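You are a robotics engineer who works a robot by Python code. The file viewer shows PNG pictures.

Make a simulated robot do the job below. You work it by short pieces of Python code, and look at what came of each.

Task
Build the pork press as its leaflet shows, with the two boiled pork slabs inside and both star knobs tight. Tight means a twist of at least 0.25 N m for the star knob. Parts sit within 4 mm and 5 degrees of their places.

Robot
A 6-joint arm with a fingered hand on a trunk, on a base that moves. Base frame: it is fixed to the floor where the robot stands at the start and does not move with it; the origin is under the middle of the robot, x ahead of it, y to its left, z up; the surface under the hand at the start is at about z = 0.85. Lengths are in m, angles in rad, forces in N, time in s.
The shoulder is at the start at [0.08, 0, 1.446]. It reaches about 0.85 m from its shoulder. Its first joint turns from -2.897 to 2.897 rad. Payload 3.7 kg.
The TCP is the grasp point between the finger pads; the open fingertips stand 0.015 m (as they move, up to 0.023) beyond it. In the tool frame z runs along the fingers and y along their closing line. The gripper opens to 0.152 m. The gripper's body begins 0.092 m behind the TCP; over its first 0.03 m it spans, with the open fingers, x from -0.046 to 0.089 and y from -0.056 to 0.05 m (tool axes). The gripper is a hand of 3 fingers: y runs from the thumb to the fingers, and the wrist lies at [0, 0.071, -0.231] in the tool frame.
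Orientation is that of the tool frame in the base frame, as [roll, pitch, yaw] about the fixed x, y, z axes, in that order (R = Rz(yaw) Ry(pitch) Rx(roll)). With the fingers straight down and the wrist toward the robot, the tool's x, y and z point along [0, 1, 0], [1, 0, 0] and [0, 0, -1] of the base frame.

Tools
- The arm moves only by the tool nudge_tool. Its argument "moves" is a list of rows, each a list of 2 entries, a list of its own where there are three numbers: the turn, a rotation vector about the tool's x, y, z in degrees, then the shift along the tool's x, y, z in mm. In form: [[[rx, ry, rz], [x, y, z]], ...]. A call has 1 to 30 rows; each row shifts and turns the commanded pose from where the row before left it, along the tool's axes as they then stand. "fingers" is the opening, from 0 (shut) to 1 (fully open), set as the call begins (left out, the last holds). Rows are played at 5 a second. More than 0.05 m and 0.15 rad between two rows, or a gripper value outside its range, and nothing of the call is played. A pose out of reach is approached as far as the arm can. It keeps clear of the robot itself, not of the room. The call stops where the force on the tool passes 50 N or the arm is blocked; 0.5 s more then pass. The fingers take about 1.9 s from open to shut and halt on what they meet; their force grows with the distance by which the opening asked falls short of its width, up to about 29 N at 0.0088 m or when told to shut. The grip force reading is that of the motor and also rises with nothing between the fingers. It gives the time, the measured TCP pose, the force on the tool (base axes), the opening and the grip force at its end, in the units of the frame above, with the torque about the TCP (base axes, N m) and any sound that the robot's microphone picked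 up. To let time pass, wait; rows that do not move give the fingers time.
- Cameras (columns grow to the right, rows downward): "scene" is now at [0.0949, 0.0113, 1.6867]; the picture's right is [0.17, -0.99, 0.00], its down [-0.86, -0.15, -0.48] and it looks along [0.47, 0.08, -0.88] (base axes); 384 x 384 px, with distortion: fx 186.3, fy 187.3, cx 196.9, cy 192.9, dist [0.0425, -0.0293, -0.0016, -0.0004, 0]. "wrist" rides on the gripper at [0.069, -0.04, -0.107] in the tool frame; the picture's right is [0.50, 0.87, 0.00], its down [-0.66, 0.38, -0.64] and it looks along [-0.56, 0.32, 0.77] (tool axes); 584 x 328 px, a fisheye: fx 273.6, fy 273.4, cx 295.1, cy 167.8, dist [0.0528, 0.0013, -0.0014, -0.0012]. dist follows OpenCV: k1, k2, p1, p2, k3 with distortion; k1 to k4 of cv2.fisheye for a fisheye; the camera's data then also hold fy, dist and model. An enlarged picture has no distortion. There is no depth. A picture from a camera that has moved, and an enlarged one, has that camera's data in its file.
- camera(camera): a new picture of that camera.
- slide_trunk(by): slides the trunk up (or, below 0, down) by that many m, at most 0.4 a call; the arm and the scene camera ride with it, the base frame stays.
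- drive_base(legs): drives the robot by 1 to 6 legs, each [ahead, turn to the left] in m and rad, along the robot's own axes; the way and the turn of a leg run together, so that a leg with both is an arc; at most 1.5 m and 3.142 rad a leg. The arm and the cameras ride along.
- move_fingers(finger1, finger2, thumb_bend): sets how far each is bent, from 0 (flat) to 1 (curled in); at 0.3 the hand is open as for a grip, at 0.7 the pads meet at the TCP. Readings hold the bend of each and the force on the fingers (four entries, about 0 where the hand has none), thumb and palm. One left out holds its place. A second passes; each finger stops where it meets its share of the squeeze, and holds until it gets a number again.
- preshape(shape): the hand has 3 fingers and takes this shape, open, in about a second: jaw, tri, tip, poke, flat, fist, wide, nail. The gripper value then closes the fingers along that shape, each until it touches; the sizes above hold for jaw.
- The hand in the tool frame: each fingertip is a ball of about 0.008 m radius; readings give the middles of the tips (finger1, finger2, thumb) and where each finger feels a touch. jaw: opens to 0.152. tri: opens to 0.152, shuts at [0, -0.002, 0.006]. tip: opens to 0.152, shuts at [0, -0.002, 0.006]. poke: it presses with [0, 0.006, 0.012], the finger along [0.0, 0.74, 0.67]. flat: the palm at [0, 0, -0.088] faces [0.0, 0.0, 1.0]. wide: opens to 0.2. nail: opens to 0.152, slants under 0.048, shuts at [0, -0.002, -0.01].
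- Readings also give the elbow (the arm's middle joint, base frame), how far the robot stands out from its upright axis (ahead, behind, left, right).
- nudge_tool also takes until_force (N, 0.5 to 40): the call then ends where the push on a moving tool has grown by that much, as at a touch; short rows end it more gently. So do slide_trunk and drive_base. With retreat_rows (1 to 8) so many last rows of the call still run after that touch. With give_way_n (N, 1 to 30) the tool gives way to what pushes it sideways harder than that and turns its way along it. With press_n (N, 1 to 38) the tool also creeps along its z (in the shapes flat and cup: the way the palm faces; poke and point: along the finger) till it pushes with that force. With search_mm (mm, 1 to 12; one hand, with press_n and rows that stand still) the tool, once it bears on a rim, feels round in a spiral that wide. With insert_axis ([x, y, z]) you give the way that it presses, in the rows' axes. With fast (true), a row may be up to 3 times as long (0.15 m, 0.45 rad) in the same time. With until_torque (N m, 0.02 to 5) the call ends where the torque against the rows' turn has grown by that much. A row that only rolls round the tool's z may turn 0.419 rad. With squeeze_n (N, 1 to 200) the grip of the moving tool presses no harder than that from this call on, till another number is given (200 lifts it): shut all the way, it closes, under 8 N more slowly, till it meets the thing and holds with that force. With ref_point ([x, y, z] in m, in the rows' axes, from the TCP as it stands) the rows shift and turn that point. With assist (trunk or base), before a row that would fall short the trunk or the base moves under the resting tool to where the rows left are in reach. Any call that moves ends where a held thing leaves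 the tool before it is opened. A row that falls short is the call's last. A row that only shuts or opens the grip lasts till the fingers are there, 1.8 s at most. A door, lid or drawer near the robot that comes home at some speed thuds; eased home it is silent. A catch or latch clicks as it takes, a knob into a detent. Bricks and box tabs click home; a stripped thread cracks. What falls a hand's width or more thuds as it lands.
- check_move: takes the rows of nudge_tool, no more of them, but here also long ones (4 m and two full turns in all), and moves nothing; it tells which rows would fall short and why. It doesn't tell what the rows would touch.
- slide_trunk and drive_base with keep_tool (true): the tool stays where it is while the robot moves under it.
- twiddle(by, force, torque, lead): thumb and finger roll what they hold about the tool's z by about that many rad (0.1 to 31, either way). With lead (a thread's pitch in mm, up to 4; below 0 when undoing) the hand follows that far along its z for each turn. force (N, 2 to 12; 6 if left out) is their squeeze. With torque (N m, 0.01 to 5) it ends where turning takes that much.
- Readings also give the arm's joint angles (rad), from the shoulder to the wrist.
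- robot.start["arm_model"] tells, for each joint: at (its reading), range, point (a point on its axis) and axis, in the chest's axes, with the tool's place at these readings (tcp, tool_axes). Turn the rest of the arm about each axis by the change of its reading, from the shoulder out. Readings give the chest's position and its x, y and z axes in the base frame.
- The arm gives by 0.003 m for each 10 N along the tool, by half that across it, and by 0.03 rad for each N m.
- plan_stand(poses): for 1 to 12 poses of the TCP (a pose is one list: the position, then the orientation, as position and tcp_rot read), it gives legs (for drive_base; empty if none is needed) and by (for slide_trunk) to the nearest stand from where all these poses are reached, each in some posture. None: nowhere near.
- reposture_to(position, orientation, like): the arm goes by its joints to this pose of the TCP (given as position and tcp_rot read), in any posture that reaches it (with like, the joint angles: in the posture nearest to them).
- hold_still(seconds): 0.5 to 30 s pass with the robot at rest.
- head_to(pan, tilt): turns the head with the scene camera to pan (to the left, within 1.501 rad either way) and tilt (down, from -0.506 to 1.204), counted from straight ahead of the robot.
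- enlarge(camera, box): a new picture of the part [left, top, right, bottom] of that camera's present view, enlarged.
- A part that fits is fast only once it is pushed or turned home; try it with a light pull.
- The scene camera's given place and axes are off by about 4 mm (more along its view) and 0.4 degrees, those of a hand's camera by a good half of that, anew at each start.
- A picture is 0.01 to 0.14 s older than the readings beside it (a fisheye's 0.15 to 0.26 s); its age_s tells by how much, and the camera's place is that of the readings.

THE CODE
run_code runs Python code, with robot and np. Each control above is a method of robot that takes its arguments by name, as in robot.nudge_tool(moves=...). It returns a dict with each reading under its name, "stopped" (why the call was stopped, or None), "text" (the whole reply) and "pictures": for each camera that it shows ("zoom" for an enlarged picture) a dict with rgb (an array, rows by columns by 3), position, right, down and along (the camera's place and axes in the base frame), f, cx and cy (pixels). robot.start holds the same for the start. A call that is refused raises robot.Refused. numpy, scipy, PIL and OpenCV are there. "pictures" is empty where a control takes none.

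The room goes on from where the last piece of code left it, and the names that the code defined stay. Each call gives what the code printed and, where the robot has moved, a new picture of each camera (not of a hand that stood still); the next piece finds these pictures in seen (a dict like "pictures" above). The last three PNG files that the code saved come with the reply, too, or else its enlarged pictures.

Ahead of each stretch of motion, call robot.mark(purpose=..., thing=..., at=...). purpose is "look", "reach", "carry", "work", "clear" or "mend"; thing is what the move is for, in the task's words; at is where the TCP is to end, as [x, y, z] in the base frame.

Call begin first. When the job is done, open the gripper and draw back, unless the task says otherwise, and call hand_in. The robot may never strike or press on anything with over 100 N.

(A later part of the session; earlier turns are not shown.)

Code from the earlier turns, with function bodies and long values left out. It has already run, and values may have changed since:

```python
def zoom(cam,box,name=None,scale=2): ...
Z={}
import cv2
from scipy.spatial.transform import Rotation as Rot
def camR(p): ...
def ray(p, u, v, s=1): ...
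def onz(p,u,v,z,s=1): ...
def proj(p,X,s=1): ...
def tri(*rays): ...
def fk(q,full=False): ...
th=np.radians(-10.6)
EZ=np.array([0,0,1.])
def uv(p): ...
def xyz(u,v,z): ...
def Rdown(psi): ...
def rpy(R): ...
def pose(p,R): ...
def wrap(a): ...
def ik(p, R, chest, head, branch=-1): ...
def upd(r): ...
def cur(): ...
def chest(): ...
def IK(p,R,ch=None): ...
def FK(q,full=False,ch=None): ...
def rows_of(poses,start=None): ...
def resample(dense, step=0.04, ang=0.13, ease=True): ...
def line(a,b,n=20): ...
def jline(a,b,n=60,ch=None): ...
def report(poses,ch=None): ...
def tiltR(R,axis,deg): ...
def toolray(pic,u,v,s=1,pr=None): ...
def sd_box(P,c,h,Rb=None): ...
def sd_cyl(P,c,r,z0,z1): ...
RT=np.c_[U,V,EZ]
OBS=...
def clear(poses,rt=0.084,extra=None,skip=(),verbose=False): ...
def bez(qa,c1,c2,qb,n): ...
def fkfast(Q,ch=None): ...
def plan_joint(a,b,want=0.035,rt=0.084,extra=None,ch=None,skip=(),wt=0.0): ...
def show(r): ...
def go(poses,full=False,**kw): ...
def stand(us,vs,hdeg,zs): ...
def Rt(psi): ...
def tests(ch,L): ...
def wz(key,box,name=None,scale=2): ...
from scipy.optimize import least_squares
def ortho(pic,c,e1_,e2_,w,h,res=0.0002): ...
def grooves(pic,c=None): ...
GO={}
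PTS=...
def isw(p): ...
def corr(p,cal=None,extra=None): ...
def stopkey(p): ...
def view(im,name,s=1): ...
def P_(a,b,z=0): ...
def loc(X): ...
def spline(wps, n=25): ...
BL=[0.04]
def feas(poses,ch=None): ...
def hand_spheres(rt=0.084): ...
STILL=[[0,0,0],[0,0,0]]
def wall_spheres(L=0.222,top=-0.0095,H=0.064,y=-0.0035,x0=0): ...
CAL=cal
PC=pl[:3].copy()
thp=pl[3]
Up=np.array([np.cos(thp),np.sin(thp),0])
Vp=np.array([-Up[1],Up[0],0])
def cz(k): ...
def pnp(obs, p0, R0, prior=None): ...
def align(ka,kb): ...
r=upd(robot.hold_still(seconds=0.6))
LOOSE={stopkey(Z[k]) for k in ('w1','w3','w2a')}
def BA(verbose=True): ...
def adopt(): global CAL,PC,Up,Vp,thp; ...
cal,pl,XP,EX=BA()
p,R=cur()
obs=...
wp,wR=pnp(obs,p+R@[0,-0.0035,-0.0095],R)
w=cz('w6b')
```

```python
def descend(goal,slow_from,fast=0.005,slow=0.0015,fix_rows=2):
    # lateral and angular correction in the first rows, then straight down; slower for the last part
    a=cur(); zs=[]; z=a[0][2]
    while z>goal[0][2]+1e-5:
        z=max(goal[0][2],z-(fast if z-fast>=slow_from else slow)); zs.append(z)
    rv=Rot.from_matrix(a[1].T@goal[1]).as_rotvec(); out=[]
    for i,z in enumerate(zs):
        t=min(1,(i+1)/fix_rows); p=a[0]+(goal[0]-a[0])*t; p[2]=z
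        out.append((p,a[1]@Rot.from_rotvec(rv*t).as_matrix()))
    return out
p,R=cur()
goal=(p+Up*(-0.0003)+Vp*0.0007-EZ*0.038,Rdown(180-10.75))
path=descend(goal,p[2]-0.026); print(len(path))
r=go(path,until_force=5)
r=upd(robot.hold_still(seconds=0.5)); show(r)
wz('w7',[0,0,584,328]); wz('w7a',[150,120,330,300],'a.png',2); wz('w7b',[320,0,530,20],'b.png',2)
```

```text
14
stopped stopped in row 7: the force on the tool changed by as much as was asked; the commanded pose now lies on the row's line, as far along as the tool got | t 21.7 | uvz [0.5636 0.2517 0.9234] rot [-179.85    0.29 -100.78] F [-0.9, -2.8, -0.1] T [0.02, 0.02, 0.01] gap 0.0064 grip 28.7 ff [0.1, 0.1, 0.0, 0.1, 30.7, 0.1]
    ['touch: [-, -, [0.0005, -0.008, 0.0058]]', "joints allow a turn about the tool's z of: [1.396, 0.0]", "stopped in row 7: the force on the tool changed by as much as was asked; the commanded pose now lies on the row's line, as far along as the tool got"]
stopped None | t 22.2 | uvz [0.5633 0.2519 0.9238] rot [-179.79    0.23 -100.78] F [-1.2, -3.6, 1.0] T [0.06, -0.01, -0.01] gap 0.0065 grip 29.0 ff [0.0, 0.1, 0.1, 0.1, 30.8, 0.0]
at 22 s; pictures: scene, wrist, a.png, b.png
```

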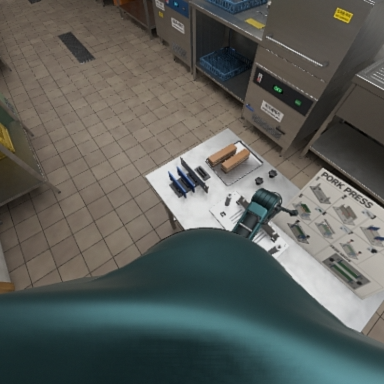

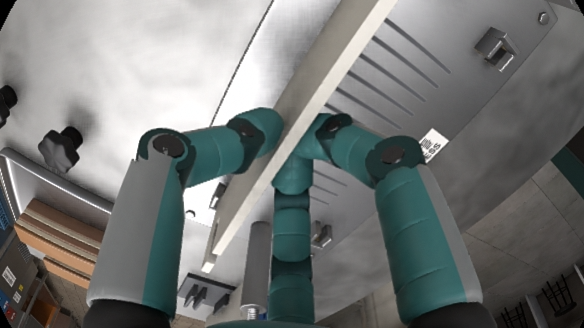

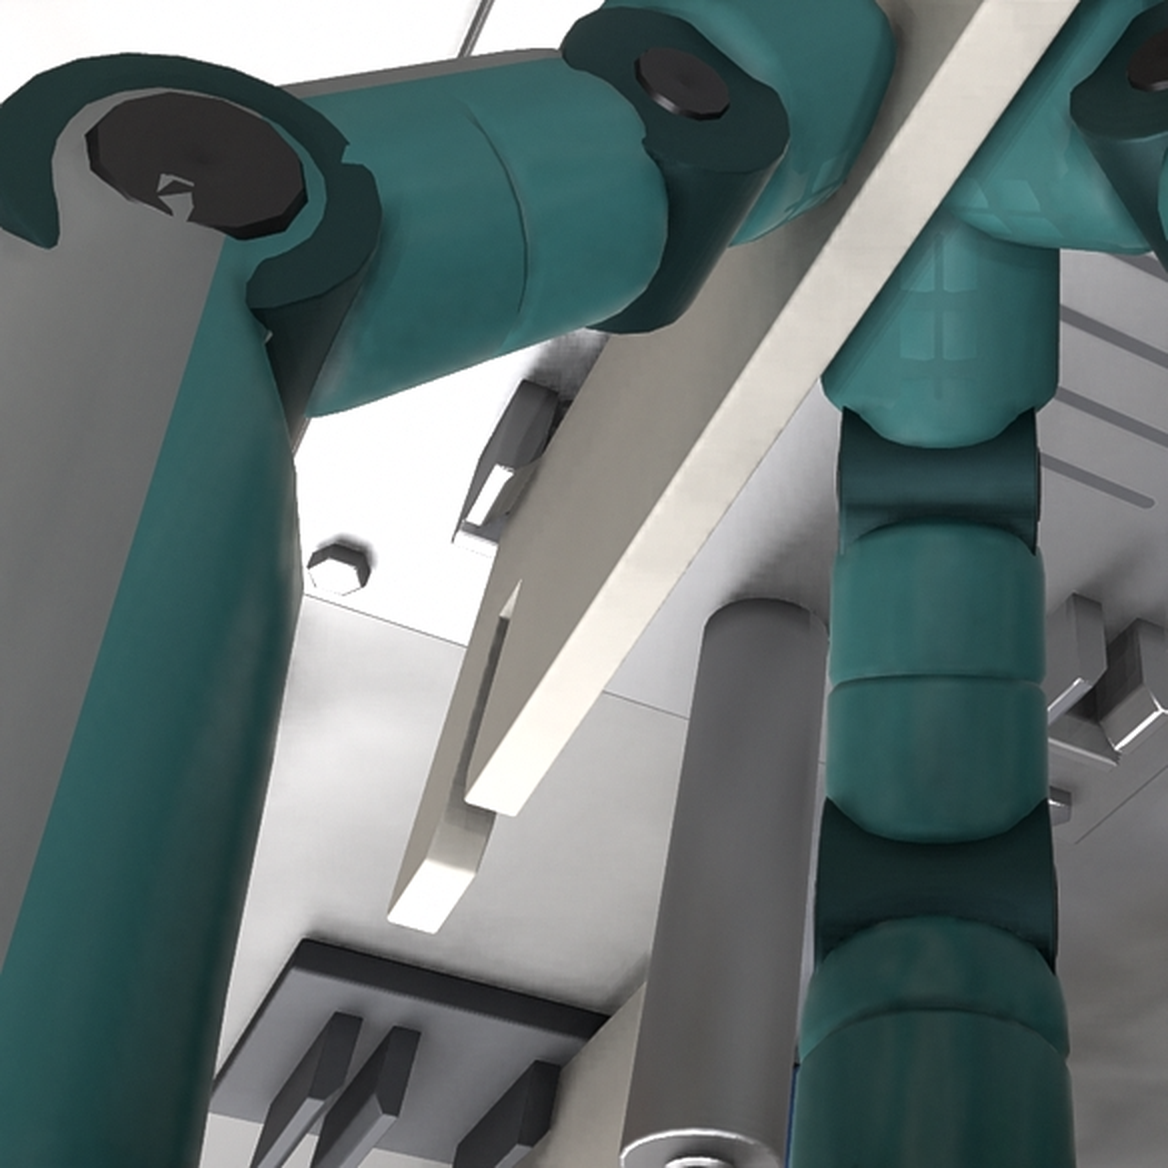

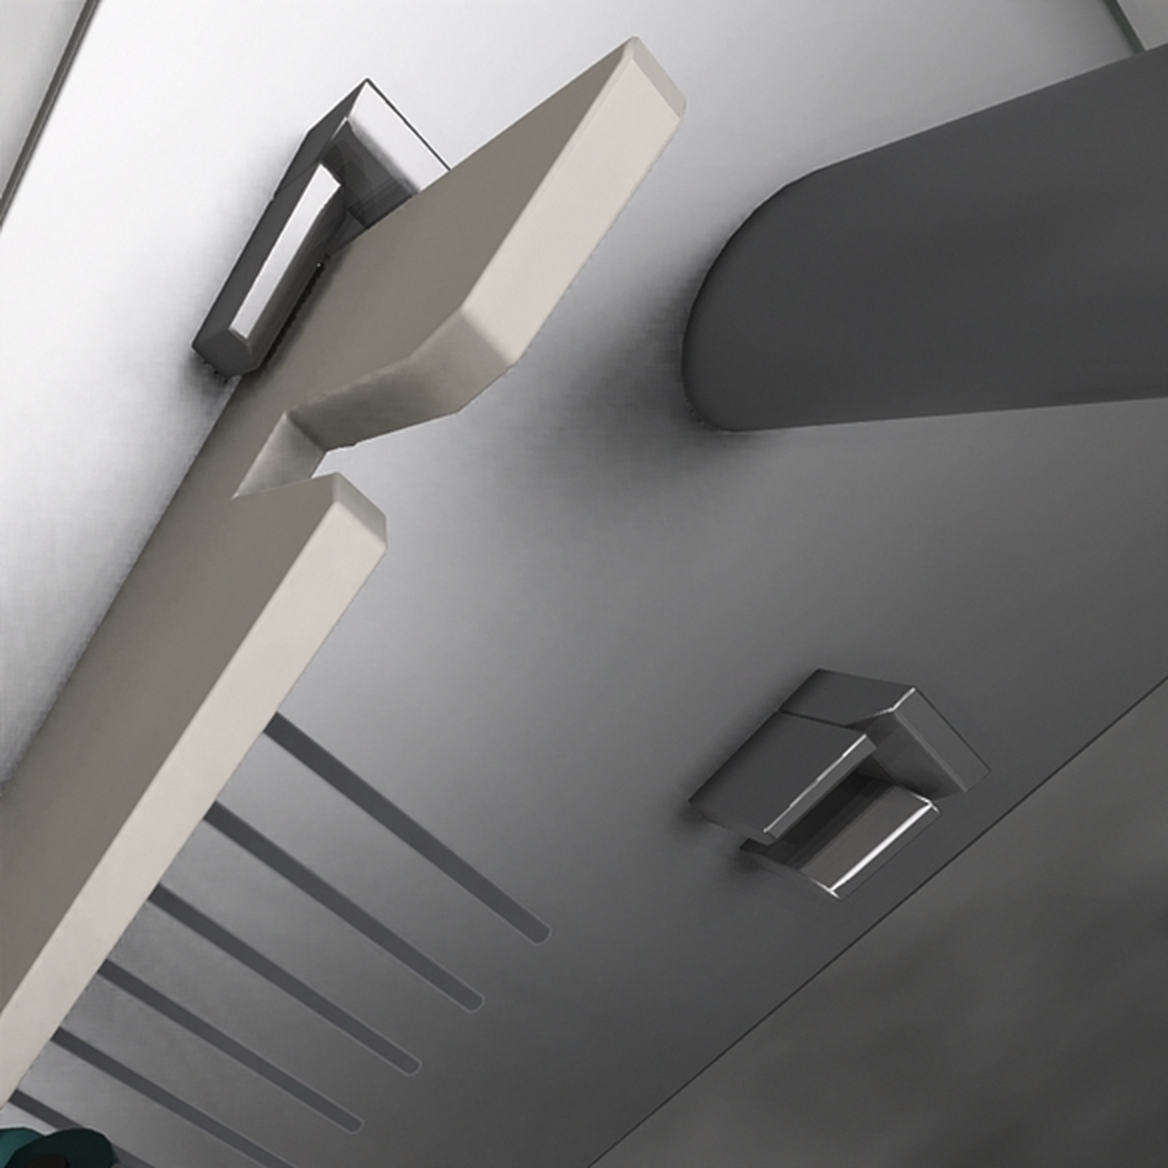

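```python
p,R=cur()
obs=[('w7b',(332,501,2),(84.4,-2.9,0)),('w7b',(385,551,2),(84.4,2.9,0)),('w7a',(465,800,2),(-84.4,-2.9,0)),('w7a',(515,816,2),(-84.4,2.9,0)),
('w7a',(387,916,2),(-109.5,-2.9,0)),('w7a',(436,932,2),(-109.5,2.9,0)),('w7b',(323,263,2),(111,-3,63)),('w7b',(681,119,2),(109.5,2.9,0)),('w7b',(626,52,2),(109.5,-2.9,0)),
('w7b',(233,498,2),(86.5,-3,32)),('w7b',(288,413,2),(93.5,-3,32)),('w7a',(520,578,2),(-86.5,-3,32))]
wp,wR=pnp(obs,p+R@[0,-0.0035,-0.0095],R)
print('in tool',R.T@(wp-p)*1000,np.degrees(Rot.from_matrix(R.T@wR).as_rotvec()))
for m in [(111,0,64),(-111,0,64),(0,0,0)]: print(m,loc(wp+wR@np.array(m)/1000))
w=cz('w7b')
for n,q in dict(nr_far_bot_open=(690,802),nr_stop_bot=(818,669),fr_far_bot_open=(192,347)).items(): print(n,loc(onz(w,*q,PC[2],2)))
for n,q in dict(nr_stop_far=(915,686),nr_stop_near=(989,770),fr_stop_far=(367,79)).items(): print(n,loc(onz(w,*q,PC[2]+0.016,2)))
print('FL stop',loc(onz(cz('w7a'),453,541,PC[2]+0.016,2)))
wz('w7c',[195,170,255,230],'a.png',2)
```

```text
res [-0.3  0.3  0.6 -0.1 -1.6  0.2 -0.6  0.3  0.6 -1.3  0.6 -2.4 -7.   1.9  1.4  0.8 -0.1 -1.7  1.  -1.  -1.8  0.6  0.6  3. ] sd [0.1046 0.119  0.1579] [0.2841 0.1285 0.0549]
in tool [  0.4612  -6.0016 -10.8165] [-1.2533 -2.1833  0.197 ]
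(111, 0, 64) [  48.4386 -110.6172    5.4401]
(-111, 0, 64) [ 48.6928 111.1861  14.7788]
(0, 0, 0) [49.7382 -2.4087 74.042 ]
nr_far_bot_open [ -40.8663 -100.3134    0.    ]
nr_stop_bot [ -40.4692 -119.732     0.    ]
fr_far_bot_open [  57.6522 -100.2747    0.    ]
nr_stop_far [ -41.6259 -120.3028   16.    ]
nr_stop_near [ -60.5049 -120.1796   16.    ]
fr_stop_far [  57.4817 -120.2956   16.    ]
FL stop [ 57.652 118.835  16.   ]
at 22 s; pictures: a.png
```

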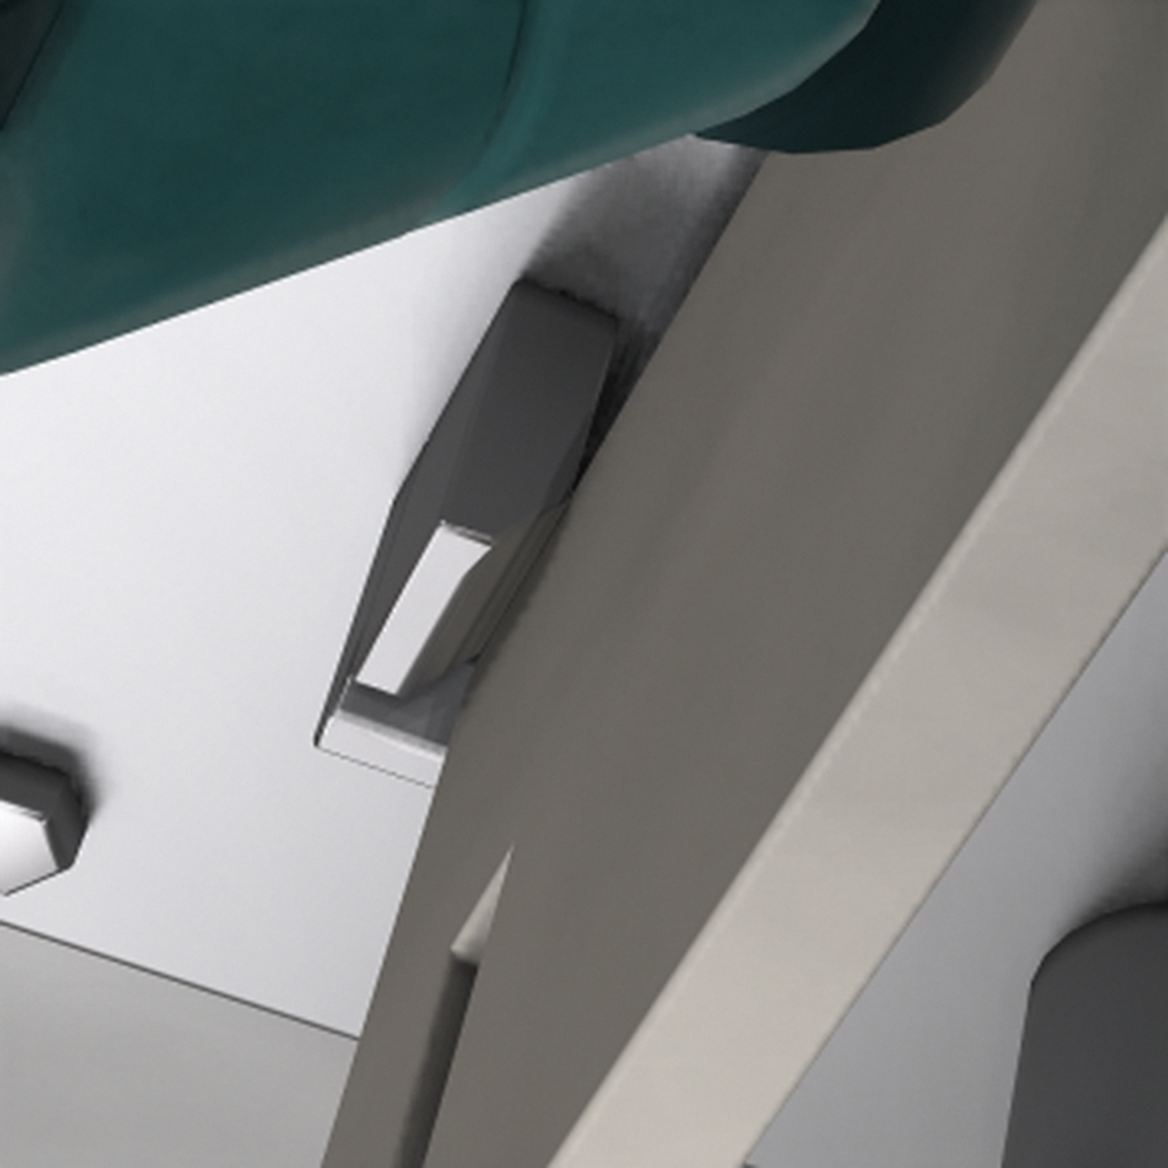

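```python
p,R=cur()
goal=(p+Up*(-0.0003)-EZ*0.014,Rdown(180-10.8))
r=go(descend(goal,p[2],slow=0.0014),until_force=10)
r=upd(robot.hold_still(seconds=0.5)); show(r)
wz('w8a',[150,120,330,300],'a.png',2); wz('w8b',[320,0,530,20],'b.png',2)
```

```text
stopped stopped in row 6: the force on the tool changed by as much as was asked; the commanded pose now lies on the row's line, as far along as the tool got | t 24.0 | uvz [0.5633 0.2517 0.9231] rot [-179.68   -0.11 -100.73] F [-1.1, -3.7, 0.4] T [0.01, -0.01, 0.01] gap 0.0066 grip 29.7 ff [0.0, 0.0, 0.0, 0.0, 32.0, 0.0]
    ['touch: [-, -, [0.0, -0.0084, 0.0059]]', "joints allow a turn about the tool's z of: [1.396, 0.0]", "stopped in row 6: the force on the tool changed by as much as was asked; the commanded pose now lies on the row's line, as far along as the tool got"]
stopped None | t 24.5 | uvz [0.5628 0.2515 0.9236] rot [-179.68   -0.23 -100.78] F [-1.2, -4.8, 1.7] T [-0.01, -0.04, -0.01] gap 0.0066 grip 28.9 ff [0.0, 0.0, 0.0, 0.0, 32.1, 0.1]
at 24 s; pictures: scene, wrist, a.png, b.png
```

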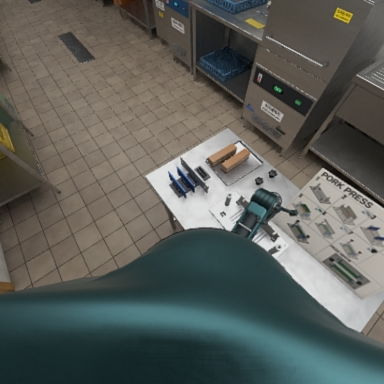

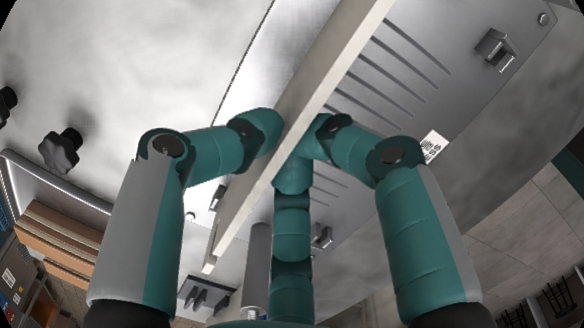

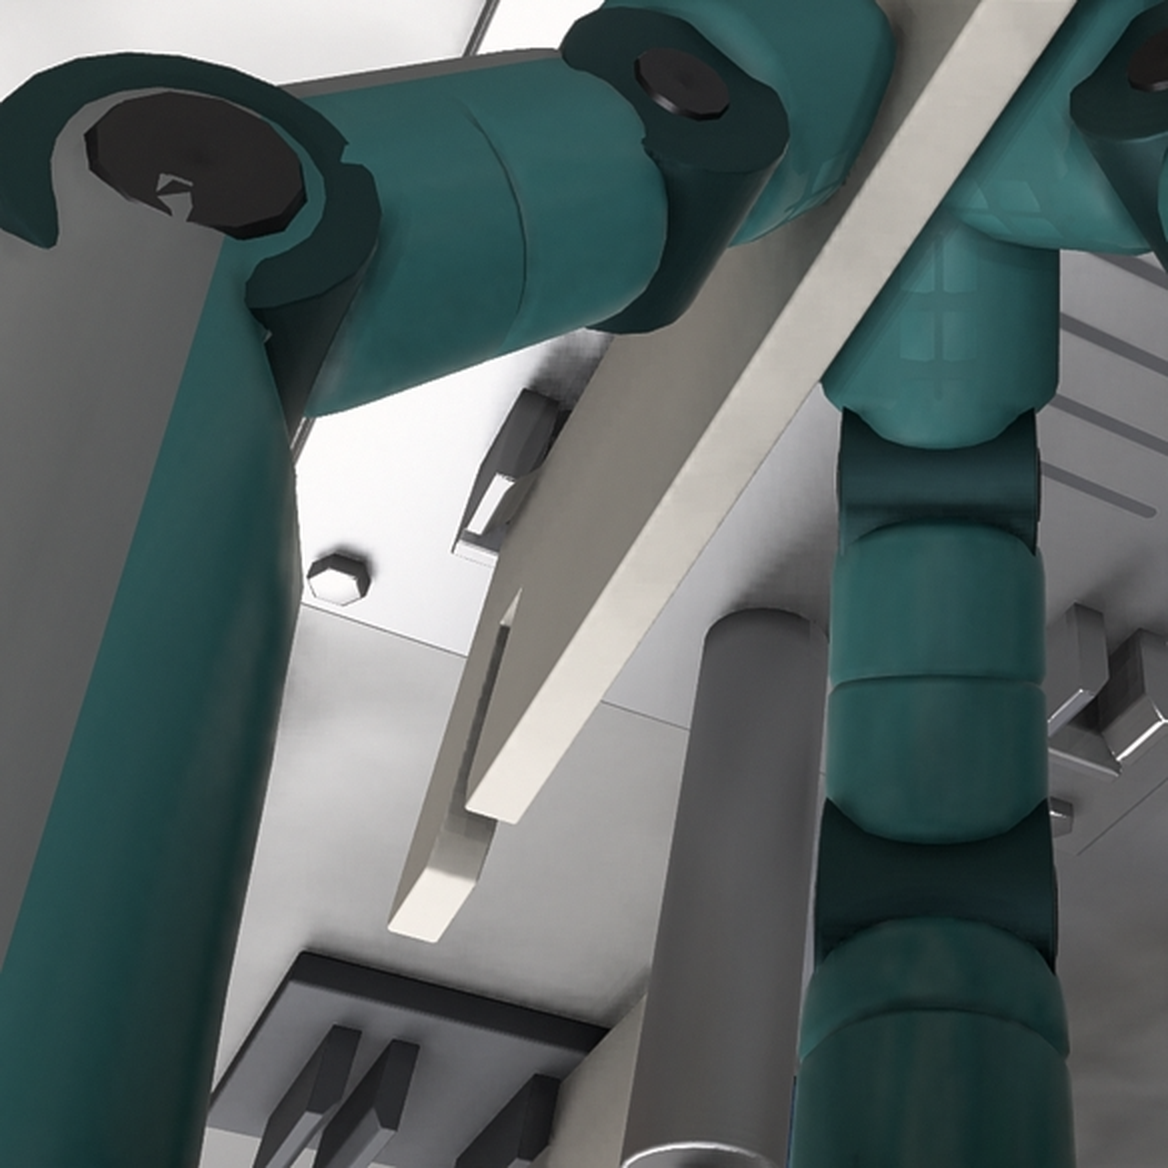

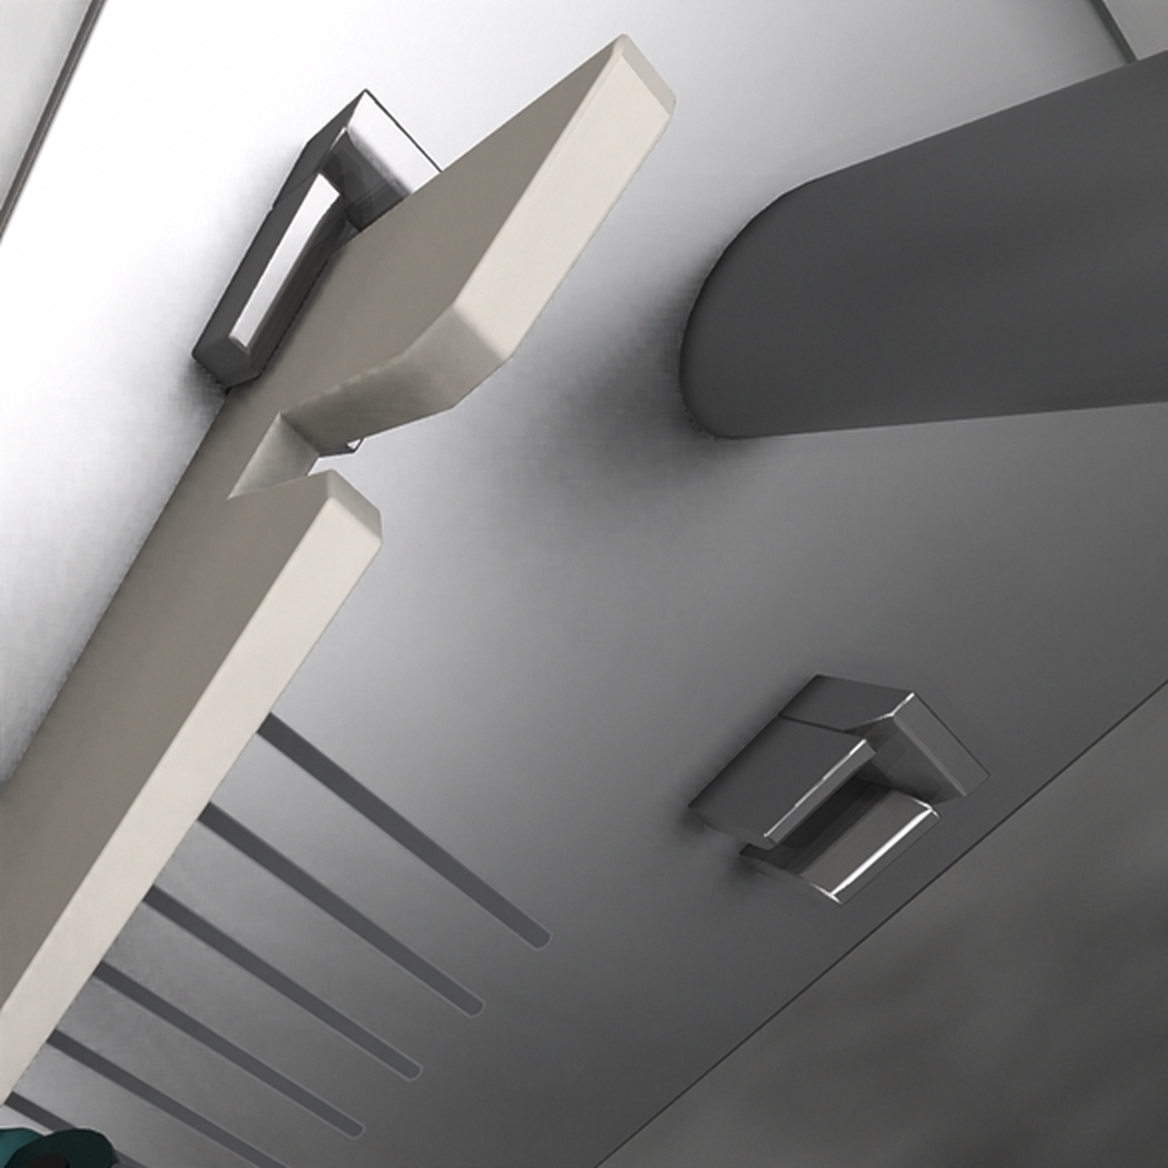

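```python
p,R=cur(); Rg=Rdown(180-10.8)
steps=[(-1.0,0.4),(-0.9,1.0),(-0.3,1.4),(0,1.4),(0.3,1.4),(0.4,1.4),(0.3,1.4),(0,1.4),(0,1.4),(0,1.4),(0,1.4)]
path=[]; q=p.copy()
for b,dn in steps: q=q+Vp*b/1000-EZ*dn/1000; path.append((q,Rg))
r=go(path,until_force=12)
r=upd(robot.hold_still(seconds=0.5)); show(r)
wz('w8a',[150,120,330,300],'a.png',2); wz('w8b',[320,0,530,20],'b.png',2)
```

```text
stopped stopped in row 11: the force on the tool changed by as much as was asked; the commanded pose now lies on the row's line, as far along as the tool got | t 27.2 | uvz [0.5629 0.2516 0.9167] rot [ 179.97   -0.06 -100.78] F [-0.6, 0.2, 3.4] T [0.02, 0.02, 0.04] gap 0.0071 grip 28.5 ff [0.0, 0.1, 0.1, 0.0, 32.5, 0.0]
    ['touch: [-, -, [0.0001, -0.0077, 0.0056]]', "joints allow a turn about the tool's z of: [1.396, 0.0]", "stopped in row 11: the force on the tool changed by as much as was asked; the commanded pose now lies on the row's line, as far along as the tool got"]
stopped None | t 27.8 | uvz [0.5627 0.2517 0.9167] rot [ 179.97   -0.06 -100.78] F [-1.0, -0.7, 2.2] T [0.0, -0.02, 0.01] gap 0.0071 grip 29.3 ff [0.0, 0.0, 0.0, 0.0, 32.6, 0.1]
at 28 s; pictures: scene, wrist, a.png, b.png
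```

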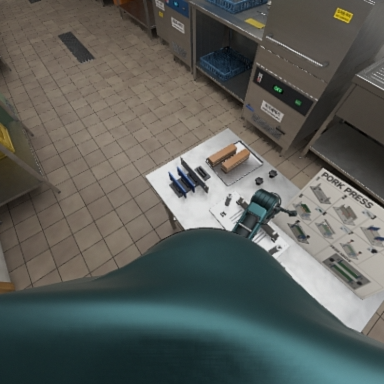

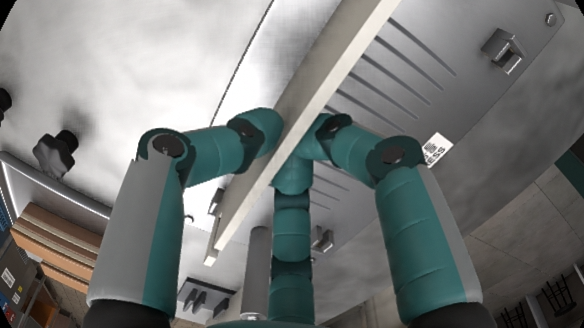

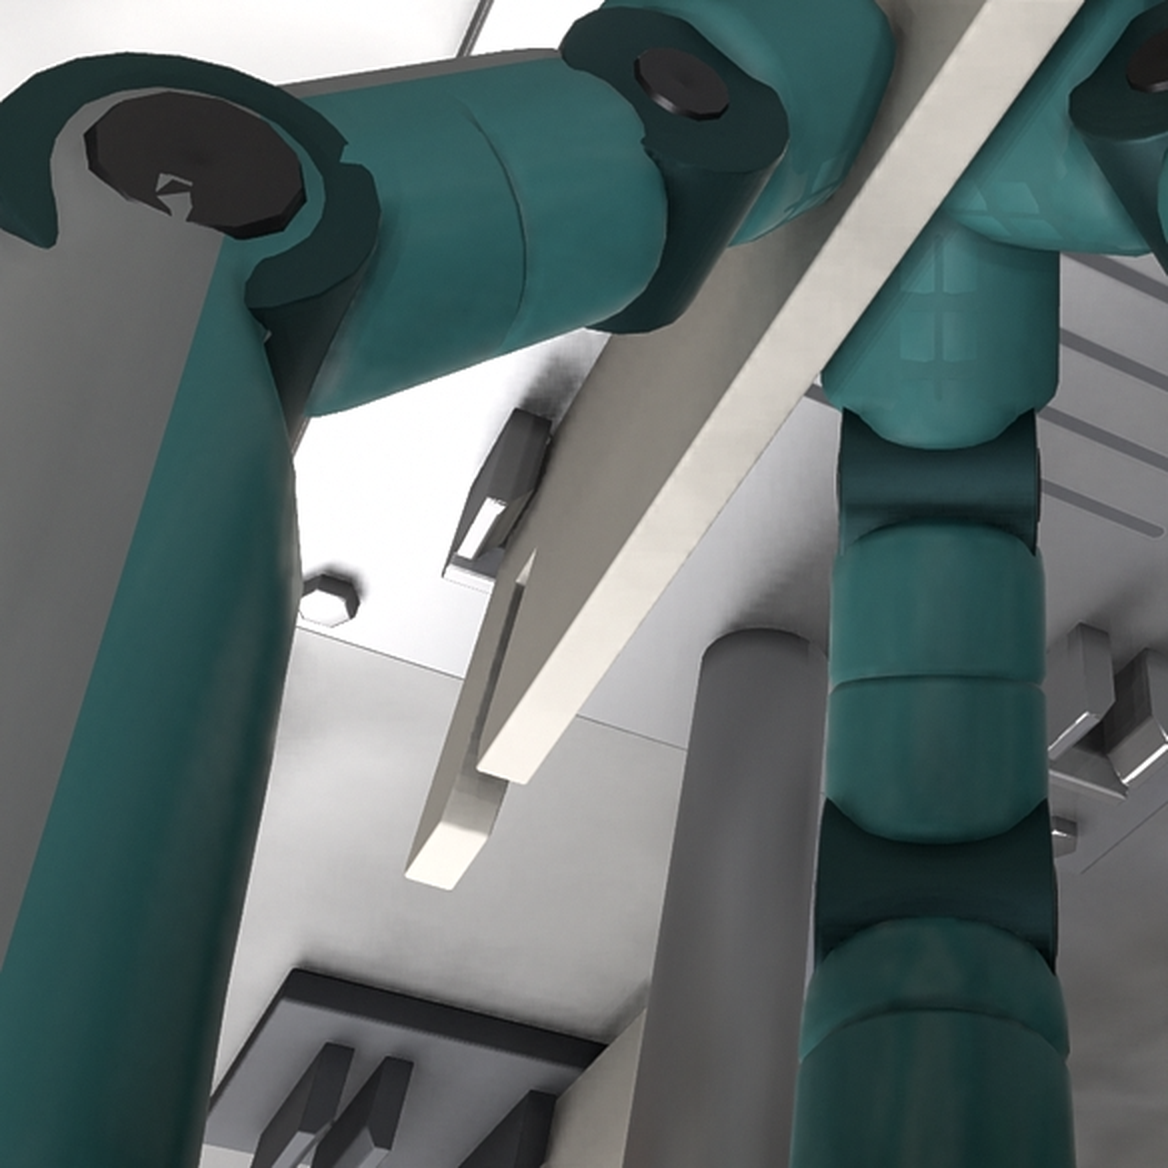

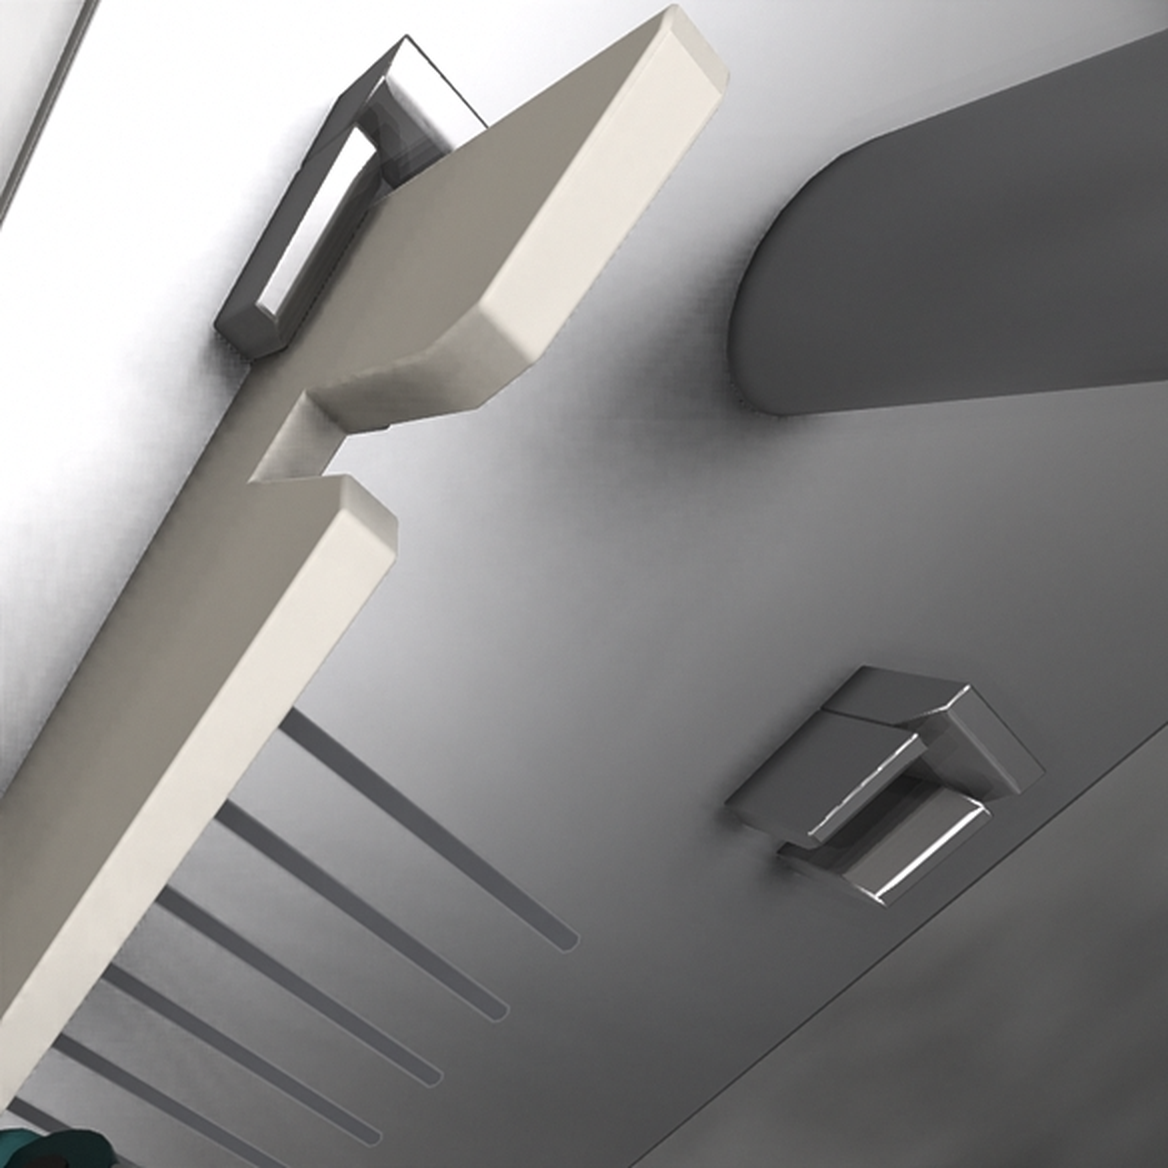

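```python
p,R=cur()
def wallobs(ka,kb,MRf,MRn,MLf,MLn,ELf,ELn,ERf,ERn,SRi,SRo,SLi):
    return [(kb,MRf+(2,),(84.4,-2.9,0)),(kb,MRn+(2,),(84.4,2.9,0)),(ka,MLf+(2,),(-84.4,-2.9,0)),(ka,MLn+(2,),(-84.4,2.9,0)),(ka,ELf+(2,),(-109.5,-2.9,0)),(ka,ELn+(2,),(-109.5,2.9,0)),
     (kb,ERf+(2,),(109.5,-2.9,0)),(kb,ERn+(2,),(109.5,2.9,0)),(kb,SRi+(2,),(86.5,-3,32)),(kb,SRo+(2,),(93.5,-3,32)),(ka,SLi+(2,),(-86.5,-3,32))]
obs=wallobs('w8a','w8b',(341,508),(397,557),(477,768),(527,785),(405,877),(453,890),(668,32),(724,96),(249,482),(306,391),(535,548))
wp,wR=pnp(obs,p+R@[0,-0.0035,-0.0095],R)
print('in tool',R.T@(wp-p)*1000,np.degrees(Rot.from_matrix(R.T@wR).as_rotvec()))
for m in [(111,0,64),(-111,0,64),(0,0,0)]: print(m,loc(wp+wR@np.array(m)/1000))
w=cz('w8b')
for n,q in dict(nr_far_bot_open=(724,804),nr_stop_bot=(862,666),fr_far_bot_open=(215,326)).items(): print(n,loc(onz(w,*q,PC[2],2)))
for n,q in dict(nr_stop_far=(970,683),nr_stop_near=(1044,770),fr_stop_far=(407,35)).items(): print(n,loc(onz(w,*q,PC[2]+0.016,2)))
print('FL stop',loc(onz(cz('w8a'),443,575,PC[2]+0.016,2)))
SEAT1=cur(); print(loc(SEAT1[0]))
robot.mark(purpose='clear',thing='long wall',at=list(map(float,p+[0,0,0.07])))
r=go([STILL],fingers=0.21)
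OBS['wallF']=lambda P:sd_box(P,P_(0.049,0,0.032),np.array([0.003,0.111,0.032]),np.c_[Up,Vp,EZ])
OBS['rack']=lambda P:sd_box(P,xyz(0.436,0.603,0.887),np.array([0.054,0.112,0.037]),RT)
a=cur(); Rw=Rdown(180-10.75)
hv=(xyz(0.4863-0.0045,0.6035,0.965),Rw)
BL[0]=0.04
d=spline([a,(a[0]+[0,0,0.095],a[1]),(hv[0]+[0,0,0.047],Rw),hv]); print(clear(d,0.025),feas(d))
robot.mark(purpose='reach',thing='second long wall',at=list(map(float,xyz(0.482,0.6035,0.916))))
path=resample(d,step=0.035); path+=[path[-1]]*2
r=go(path)
wz('w9',[0,0,584,328],'a.png',2); wz('w9a',[150,120,330,300],'b.png',2); wz('w9b',[320,0,530,20],'c.png',2)
```

```text
res [ 0.7 -0.4  1.1  0.3 -0.9  0.9 -0.4  0.3  0.6 -1.8  0.4 -1.6 -1.8 -4.1  0.5  2.4  0.5 -0.9 -1.5  1.3 -0.1  2.7] sd [0.1262 0.1183 0.1895] [0.312  0.1463 0.0669]
in tool [ -3.7056  -6.8695 -10.4086] [-0.8747  0.4667 -0.0483]
(111, 0, 64) [  49.4439 -109.9807    3.5318]
(-111, 0, 64) [ 48.6701 112.0087   1.5032]
(0, 0, 0) [50.0701  1.6023 66.5068]
nr_far_bot_open [-40.3095 -98.1386   0.    ]
nr_stop_bot [ -40.227  -117.6416    0.    ]
fr_far_bot_open [ 57.7271 -98.3643   0.    ]
nr_stop_far [ -41.4801 -118.3212   16.    ]
nr_stop_near [ -60.2223 -118.2243   16.    ]
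fr_stop_far [  57.6437 -118.2875   16.    ]
FL stop [ 58.0557 120.4793  16.    ]
[43.2041 -2.1314 56.106 ]
stopped None | t 29.2 | uvz [0.5632 0.2532 0.916 ] rot [ 179.97   -0.06 -100.78] F [-0.1, 0.3, -0.3] T [0.03, -0.02, 0.01] gap 0.0341 grip 0.1 ff [0.0, 0.1, 0.0, 0.0, 0.0, 0.1]
    ['mean force: [-0.14, -0.28, 1.58]', "joints allow a turn about the tool's z of: [1.396, 0.0]"]
{'table': (0.045, 0), 'leaflet': (0.0515, 0), 'postR': (0.0615, 0), 'postL': (0.0203, 56), 'rack': (0.025, 123), 'pork': (0.0982, 123), 'clips': (0.0627, 0), 'wallF': (0.0047, 0)} (np.float64(0.092), np.float64(0.0592))
stopped None | t 32.7 | uvz [0.4828 0.6043 0.9652] rot [ 179.51    0.   -100.78] F [-0.7, 0.8, -1.1] T [0.01, -0.01, -0.01] gap 0.0328 grip 0.0 ff [0.2, 0.0, 0.0, 0.0, 0.0, 0.0]
    ['mean force: [0.7, 0.12, -0.87]', "joints allow a turn about the tool's z of: [0.873, -0.698]"]
at 33 s; pictures: scene, wrist, a.png, b.png, c.png
```

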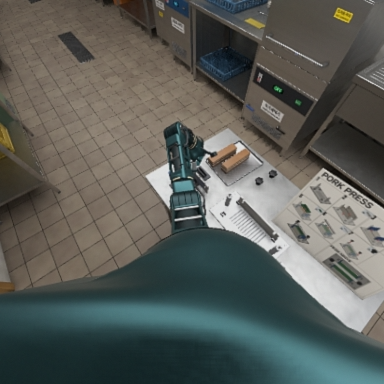

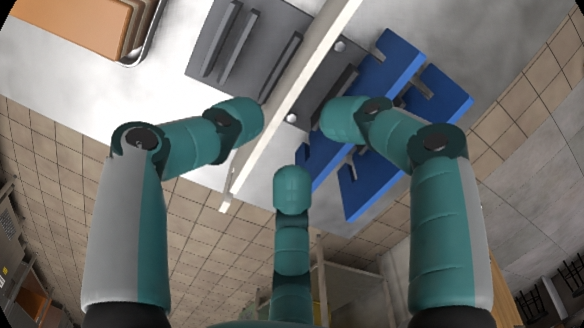

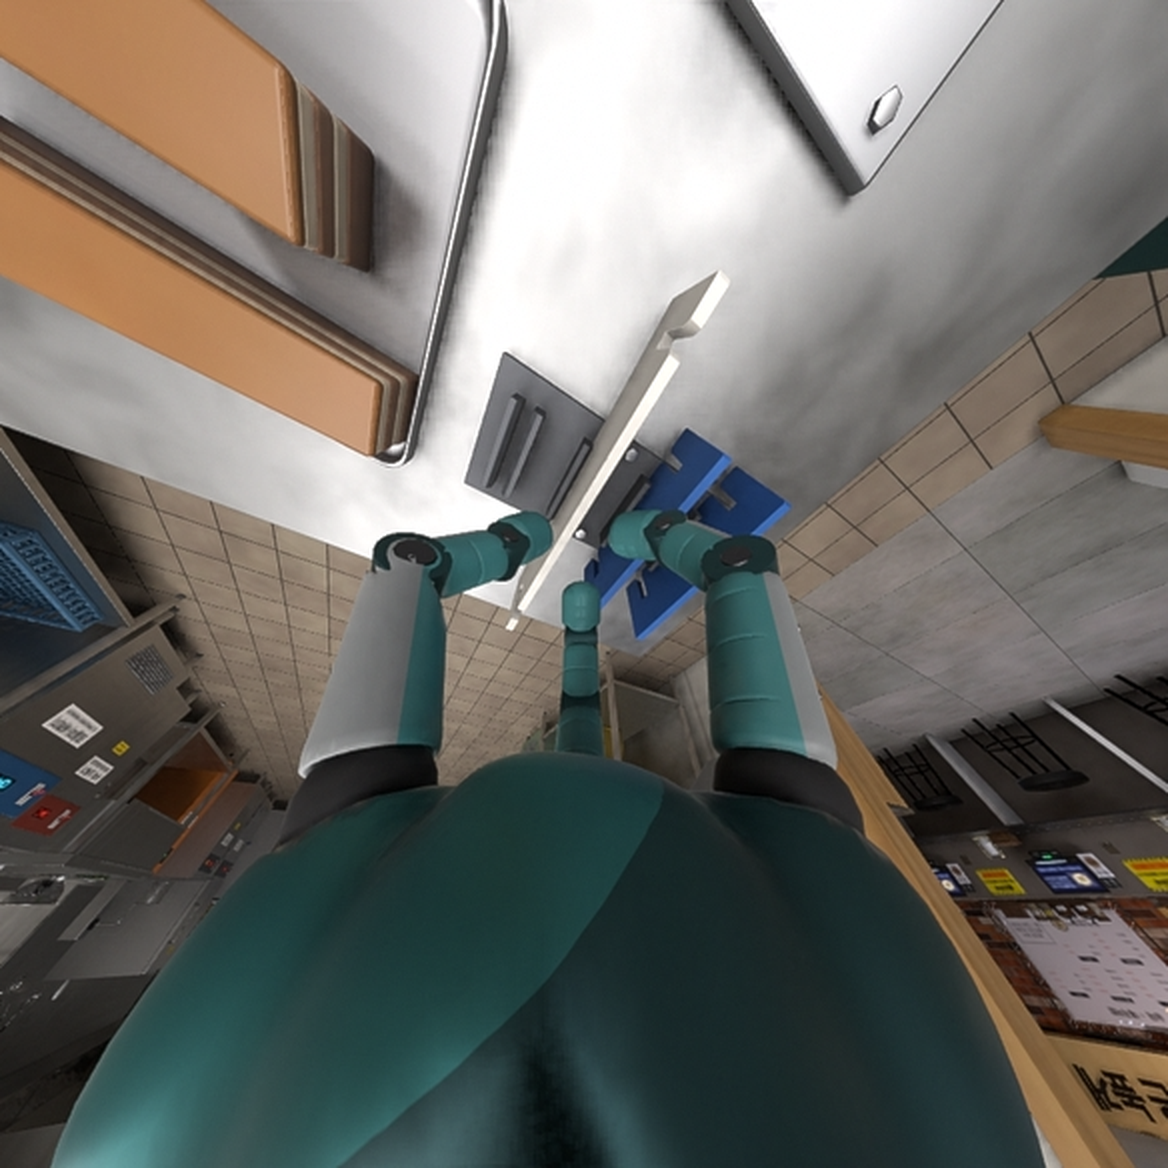

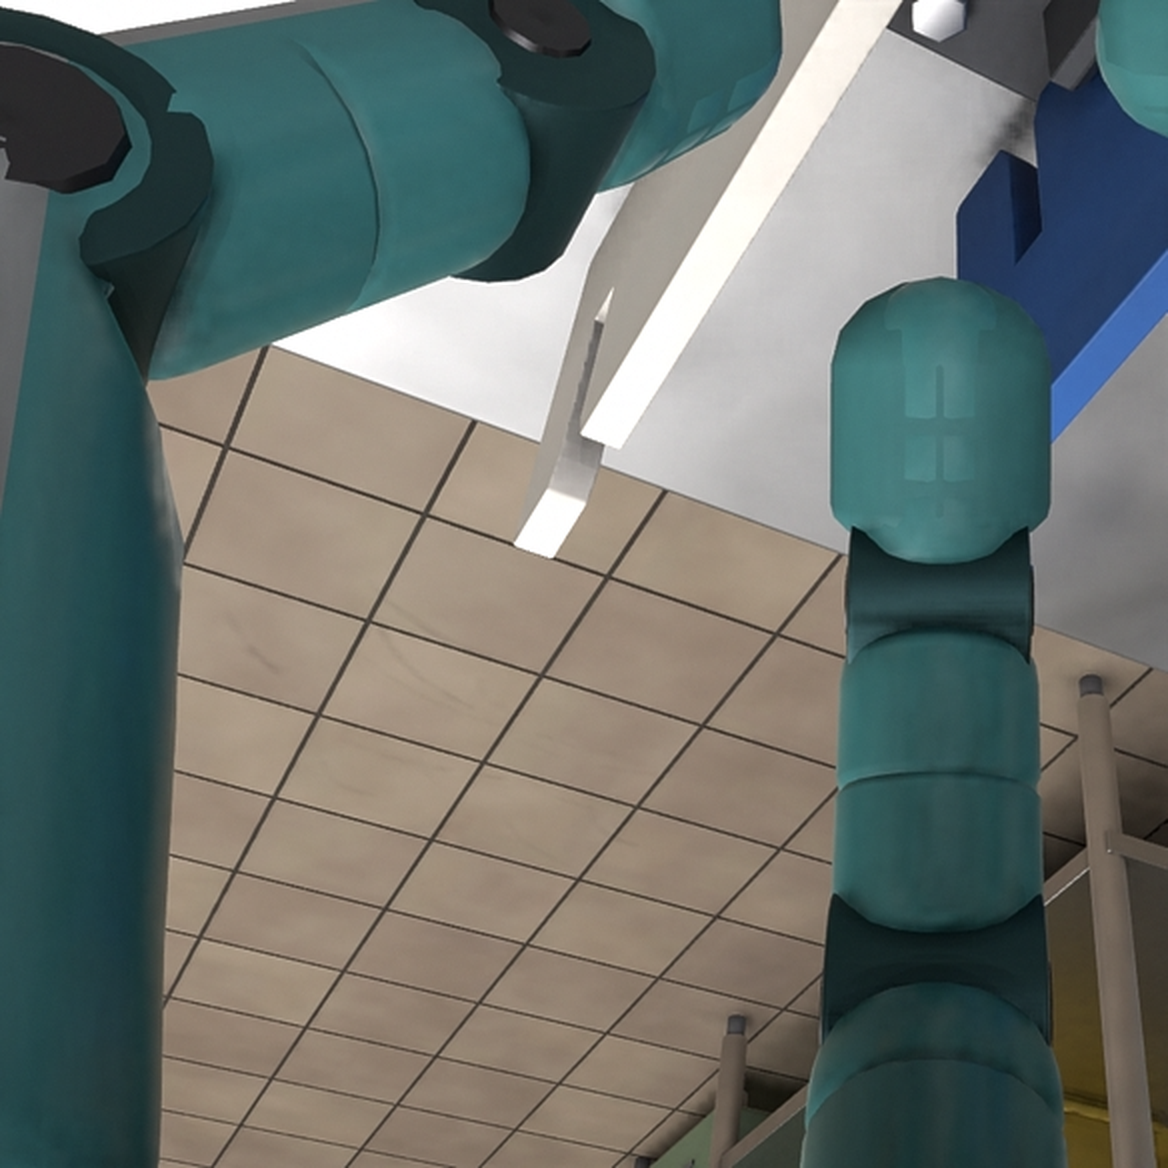

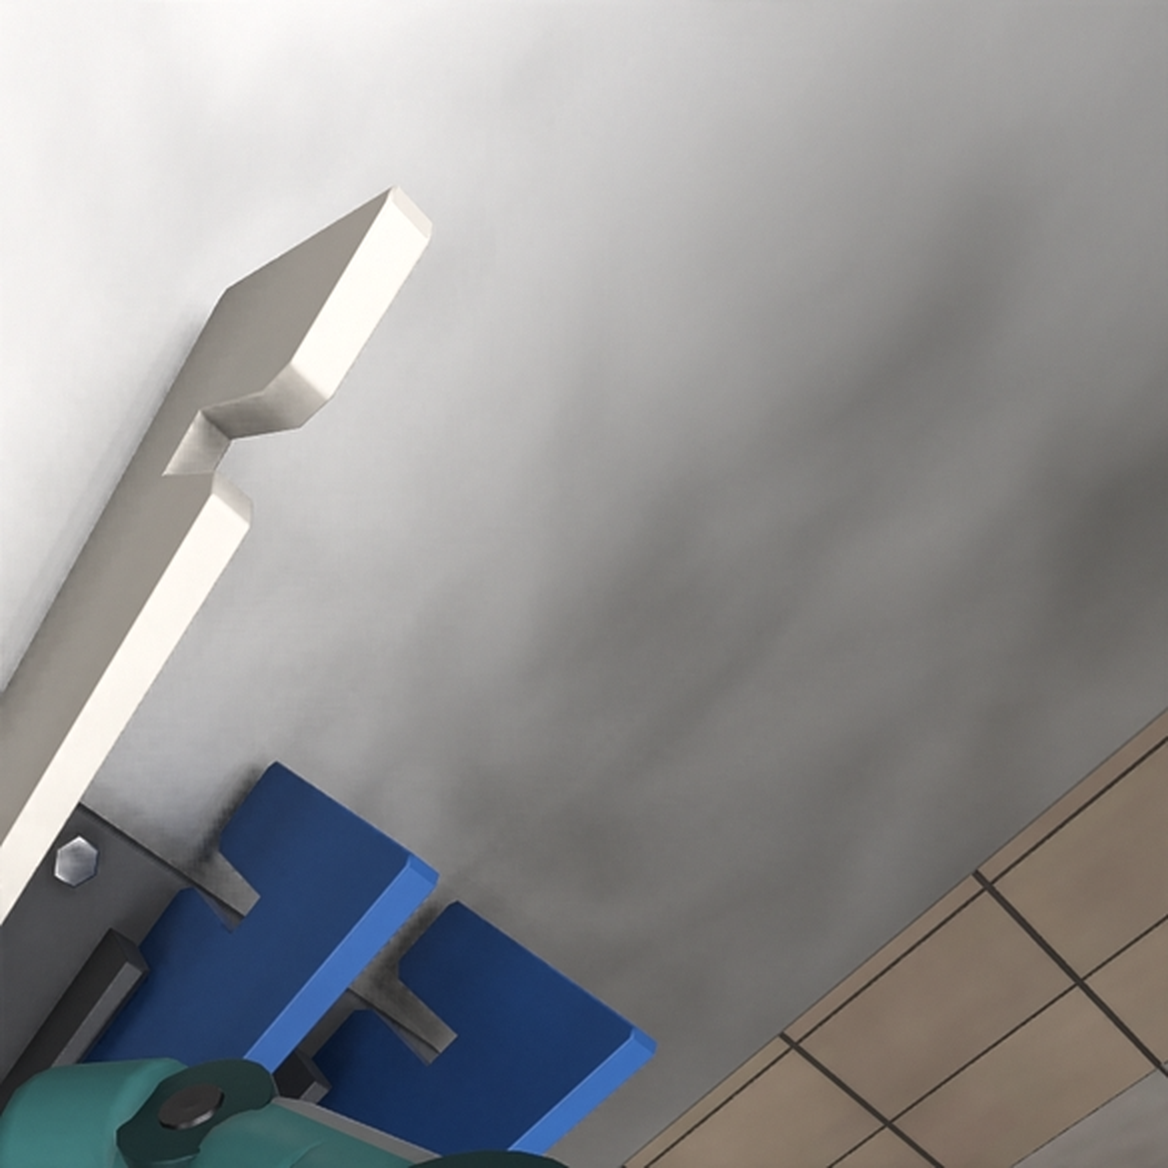

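```python
p,R=cur()
obs=wallobs('w9a','w9b',(212,492),(248,527),(581,434),(619,448),(514,544),(553,558),(391,200),(429,237),(163,476),(202,409),(613,288))
wp,wR=pnp(obs,p+R@[0,-0.0035,0.04],R)
print('in tool',R.T@(wp-p)*1000,np.degrees(Rot.from_matrix(R.T@wR).as_rotvec()),uv(wp),np.degrees(np.arctan2(wR[1,1],wR[0,1]))-180)
w=cz('w9a');w_=cz('w9b')
for z in (0.924,0.926):
    print(z,[uv(onz(w_,*q,z,2))[:2] for q in [(212,492),(248,527),(391,200),(429,237)]],[uv(onz(w,*q,z,2))[:2] for q in [(581,434),(619,448),(514,544),(553,558)]])
```

```text
res [-0.1  0.1  1.6 -0.4 -1.1  0.4  0.3  1.   0.3 -0.9  0.2 -1.3 -1.4 -1.3  0.4  2.4  0.9 -1.7 -1.1  1.   0.   0.8] sd [0.1542 0.1732 0.338 ] [0.3975 0.2658 0.081 ]
in tool [-0.7409 -4.3365 40.7821] [0.2456 0.5608 0.0768] [0.4868 0.605  0.9244] -10.85885134569125
0.924 [array([0.489 , 0.5205]), array([0.4834, 0.5208]), array([0.4885, 0.4951]), array([0.4833, 0.4949])] [array([0.4899, 0.6886]), array([0.4846, 0.6887]), array([0.4902, 0.7141]), array([0.4844, 0.7143])]
0.926 [array([0.4895, 0.5207]), array([0.4839, 0.521 ]), array([0.4889, 0.4957]), array([0.4838, 0.4955])] [array([0.4903, 0.6866]), array([0.4851, 0.6866]), array([0.4906, 0.7117]), array([0.4849, 0.7118])]
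at 33 s; pictures: none, as the robot has not moved
```

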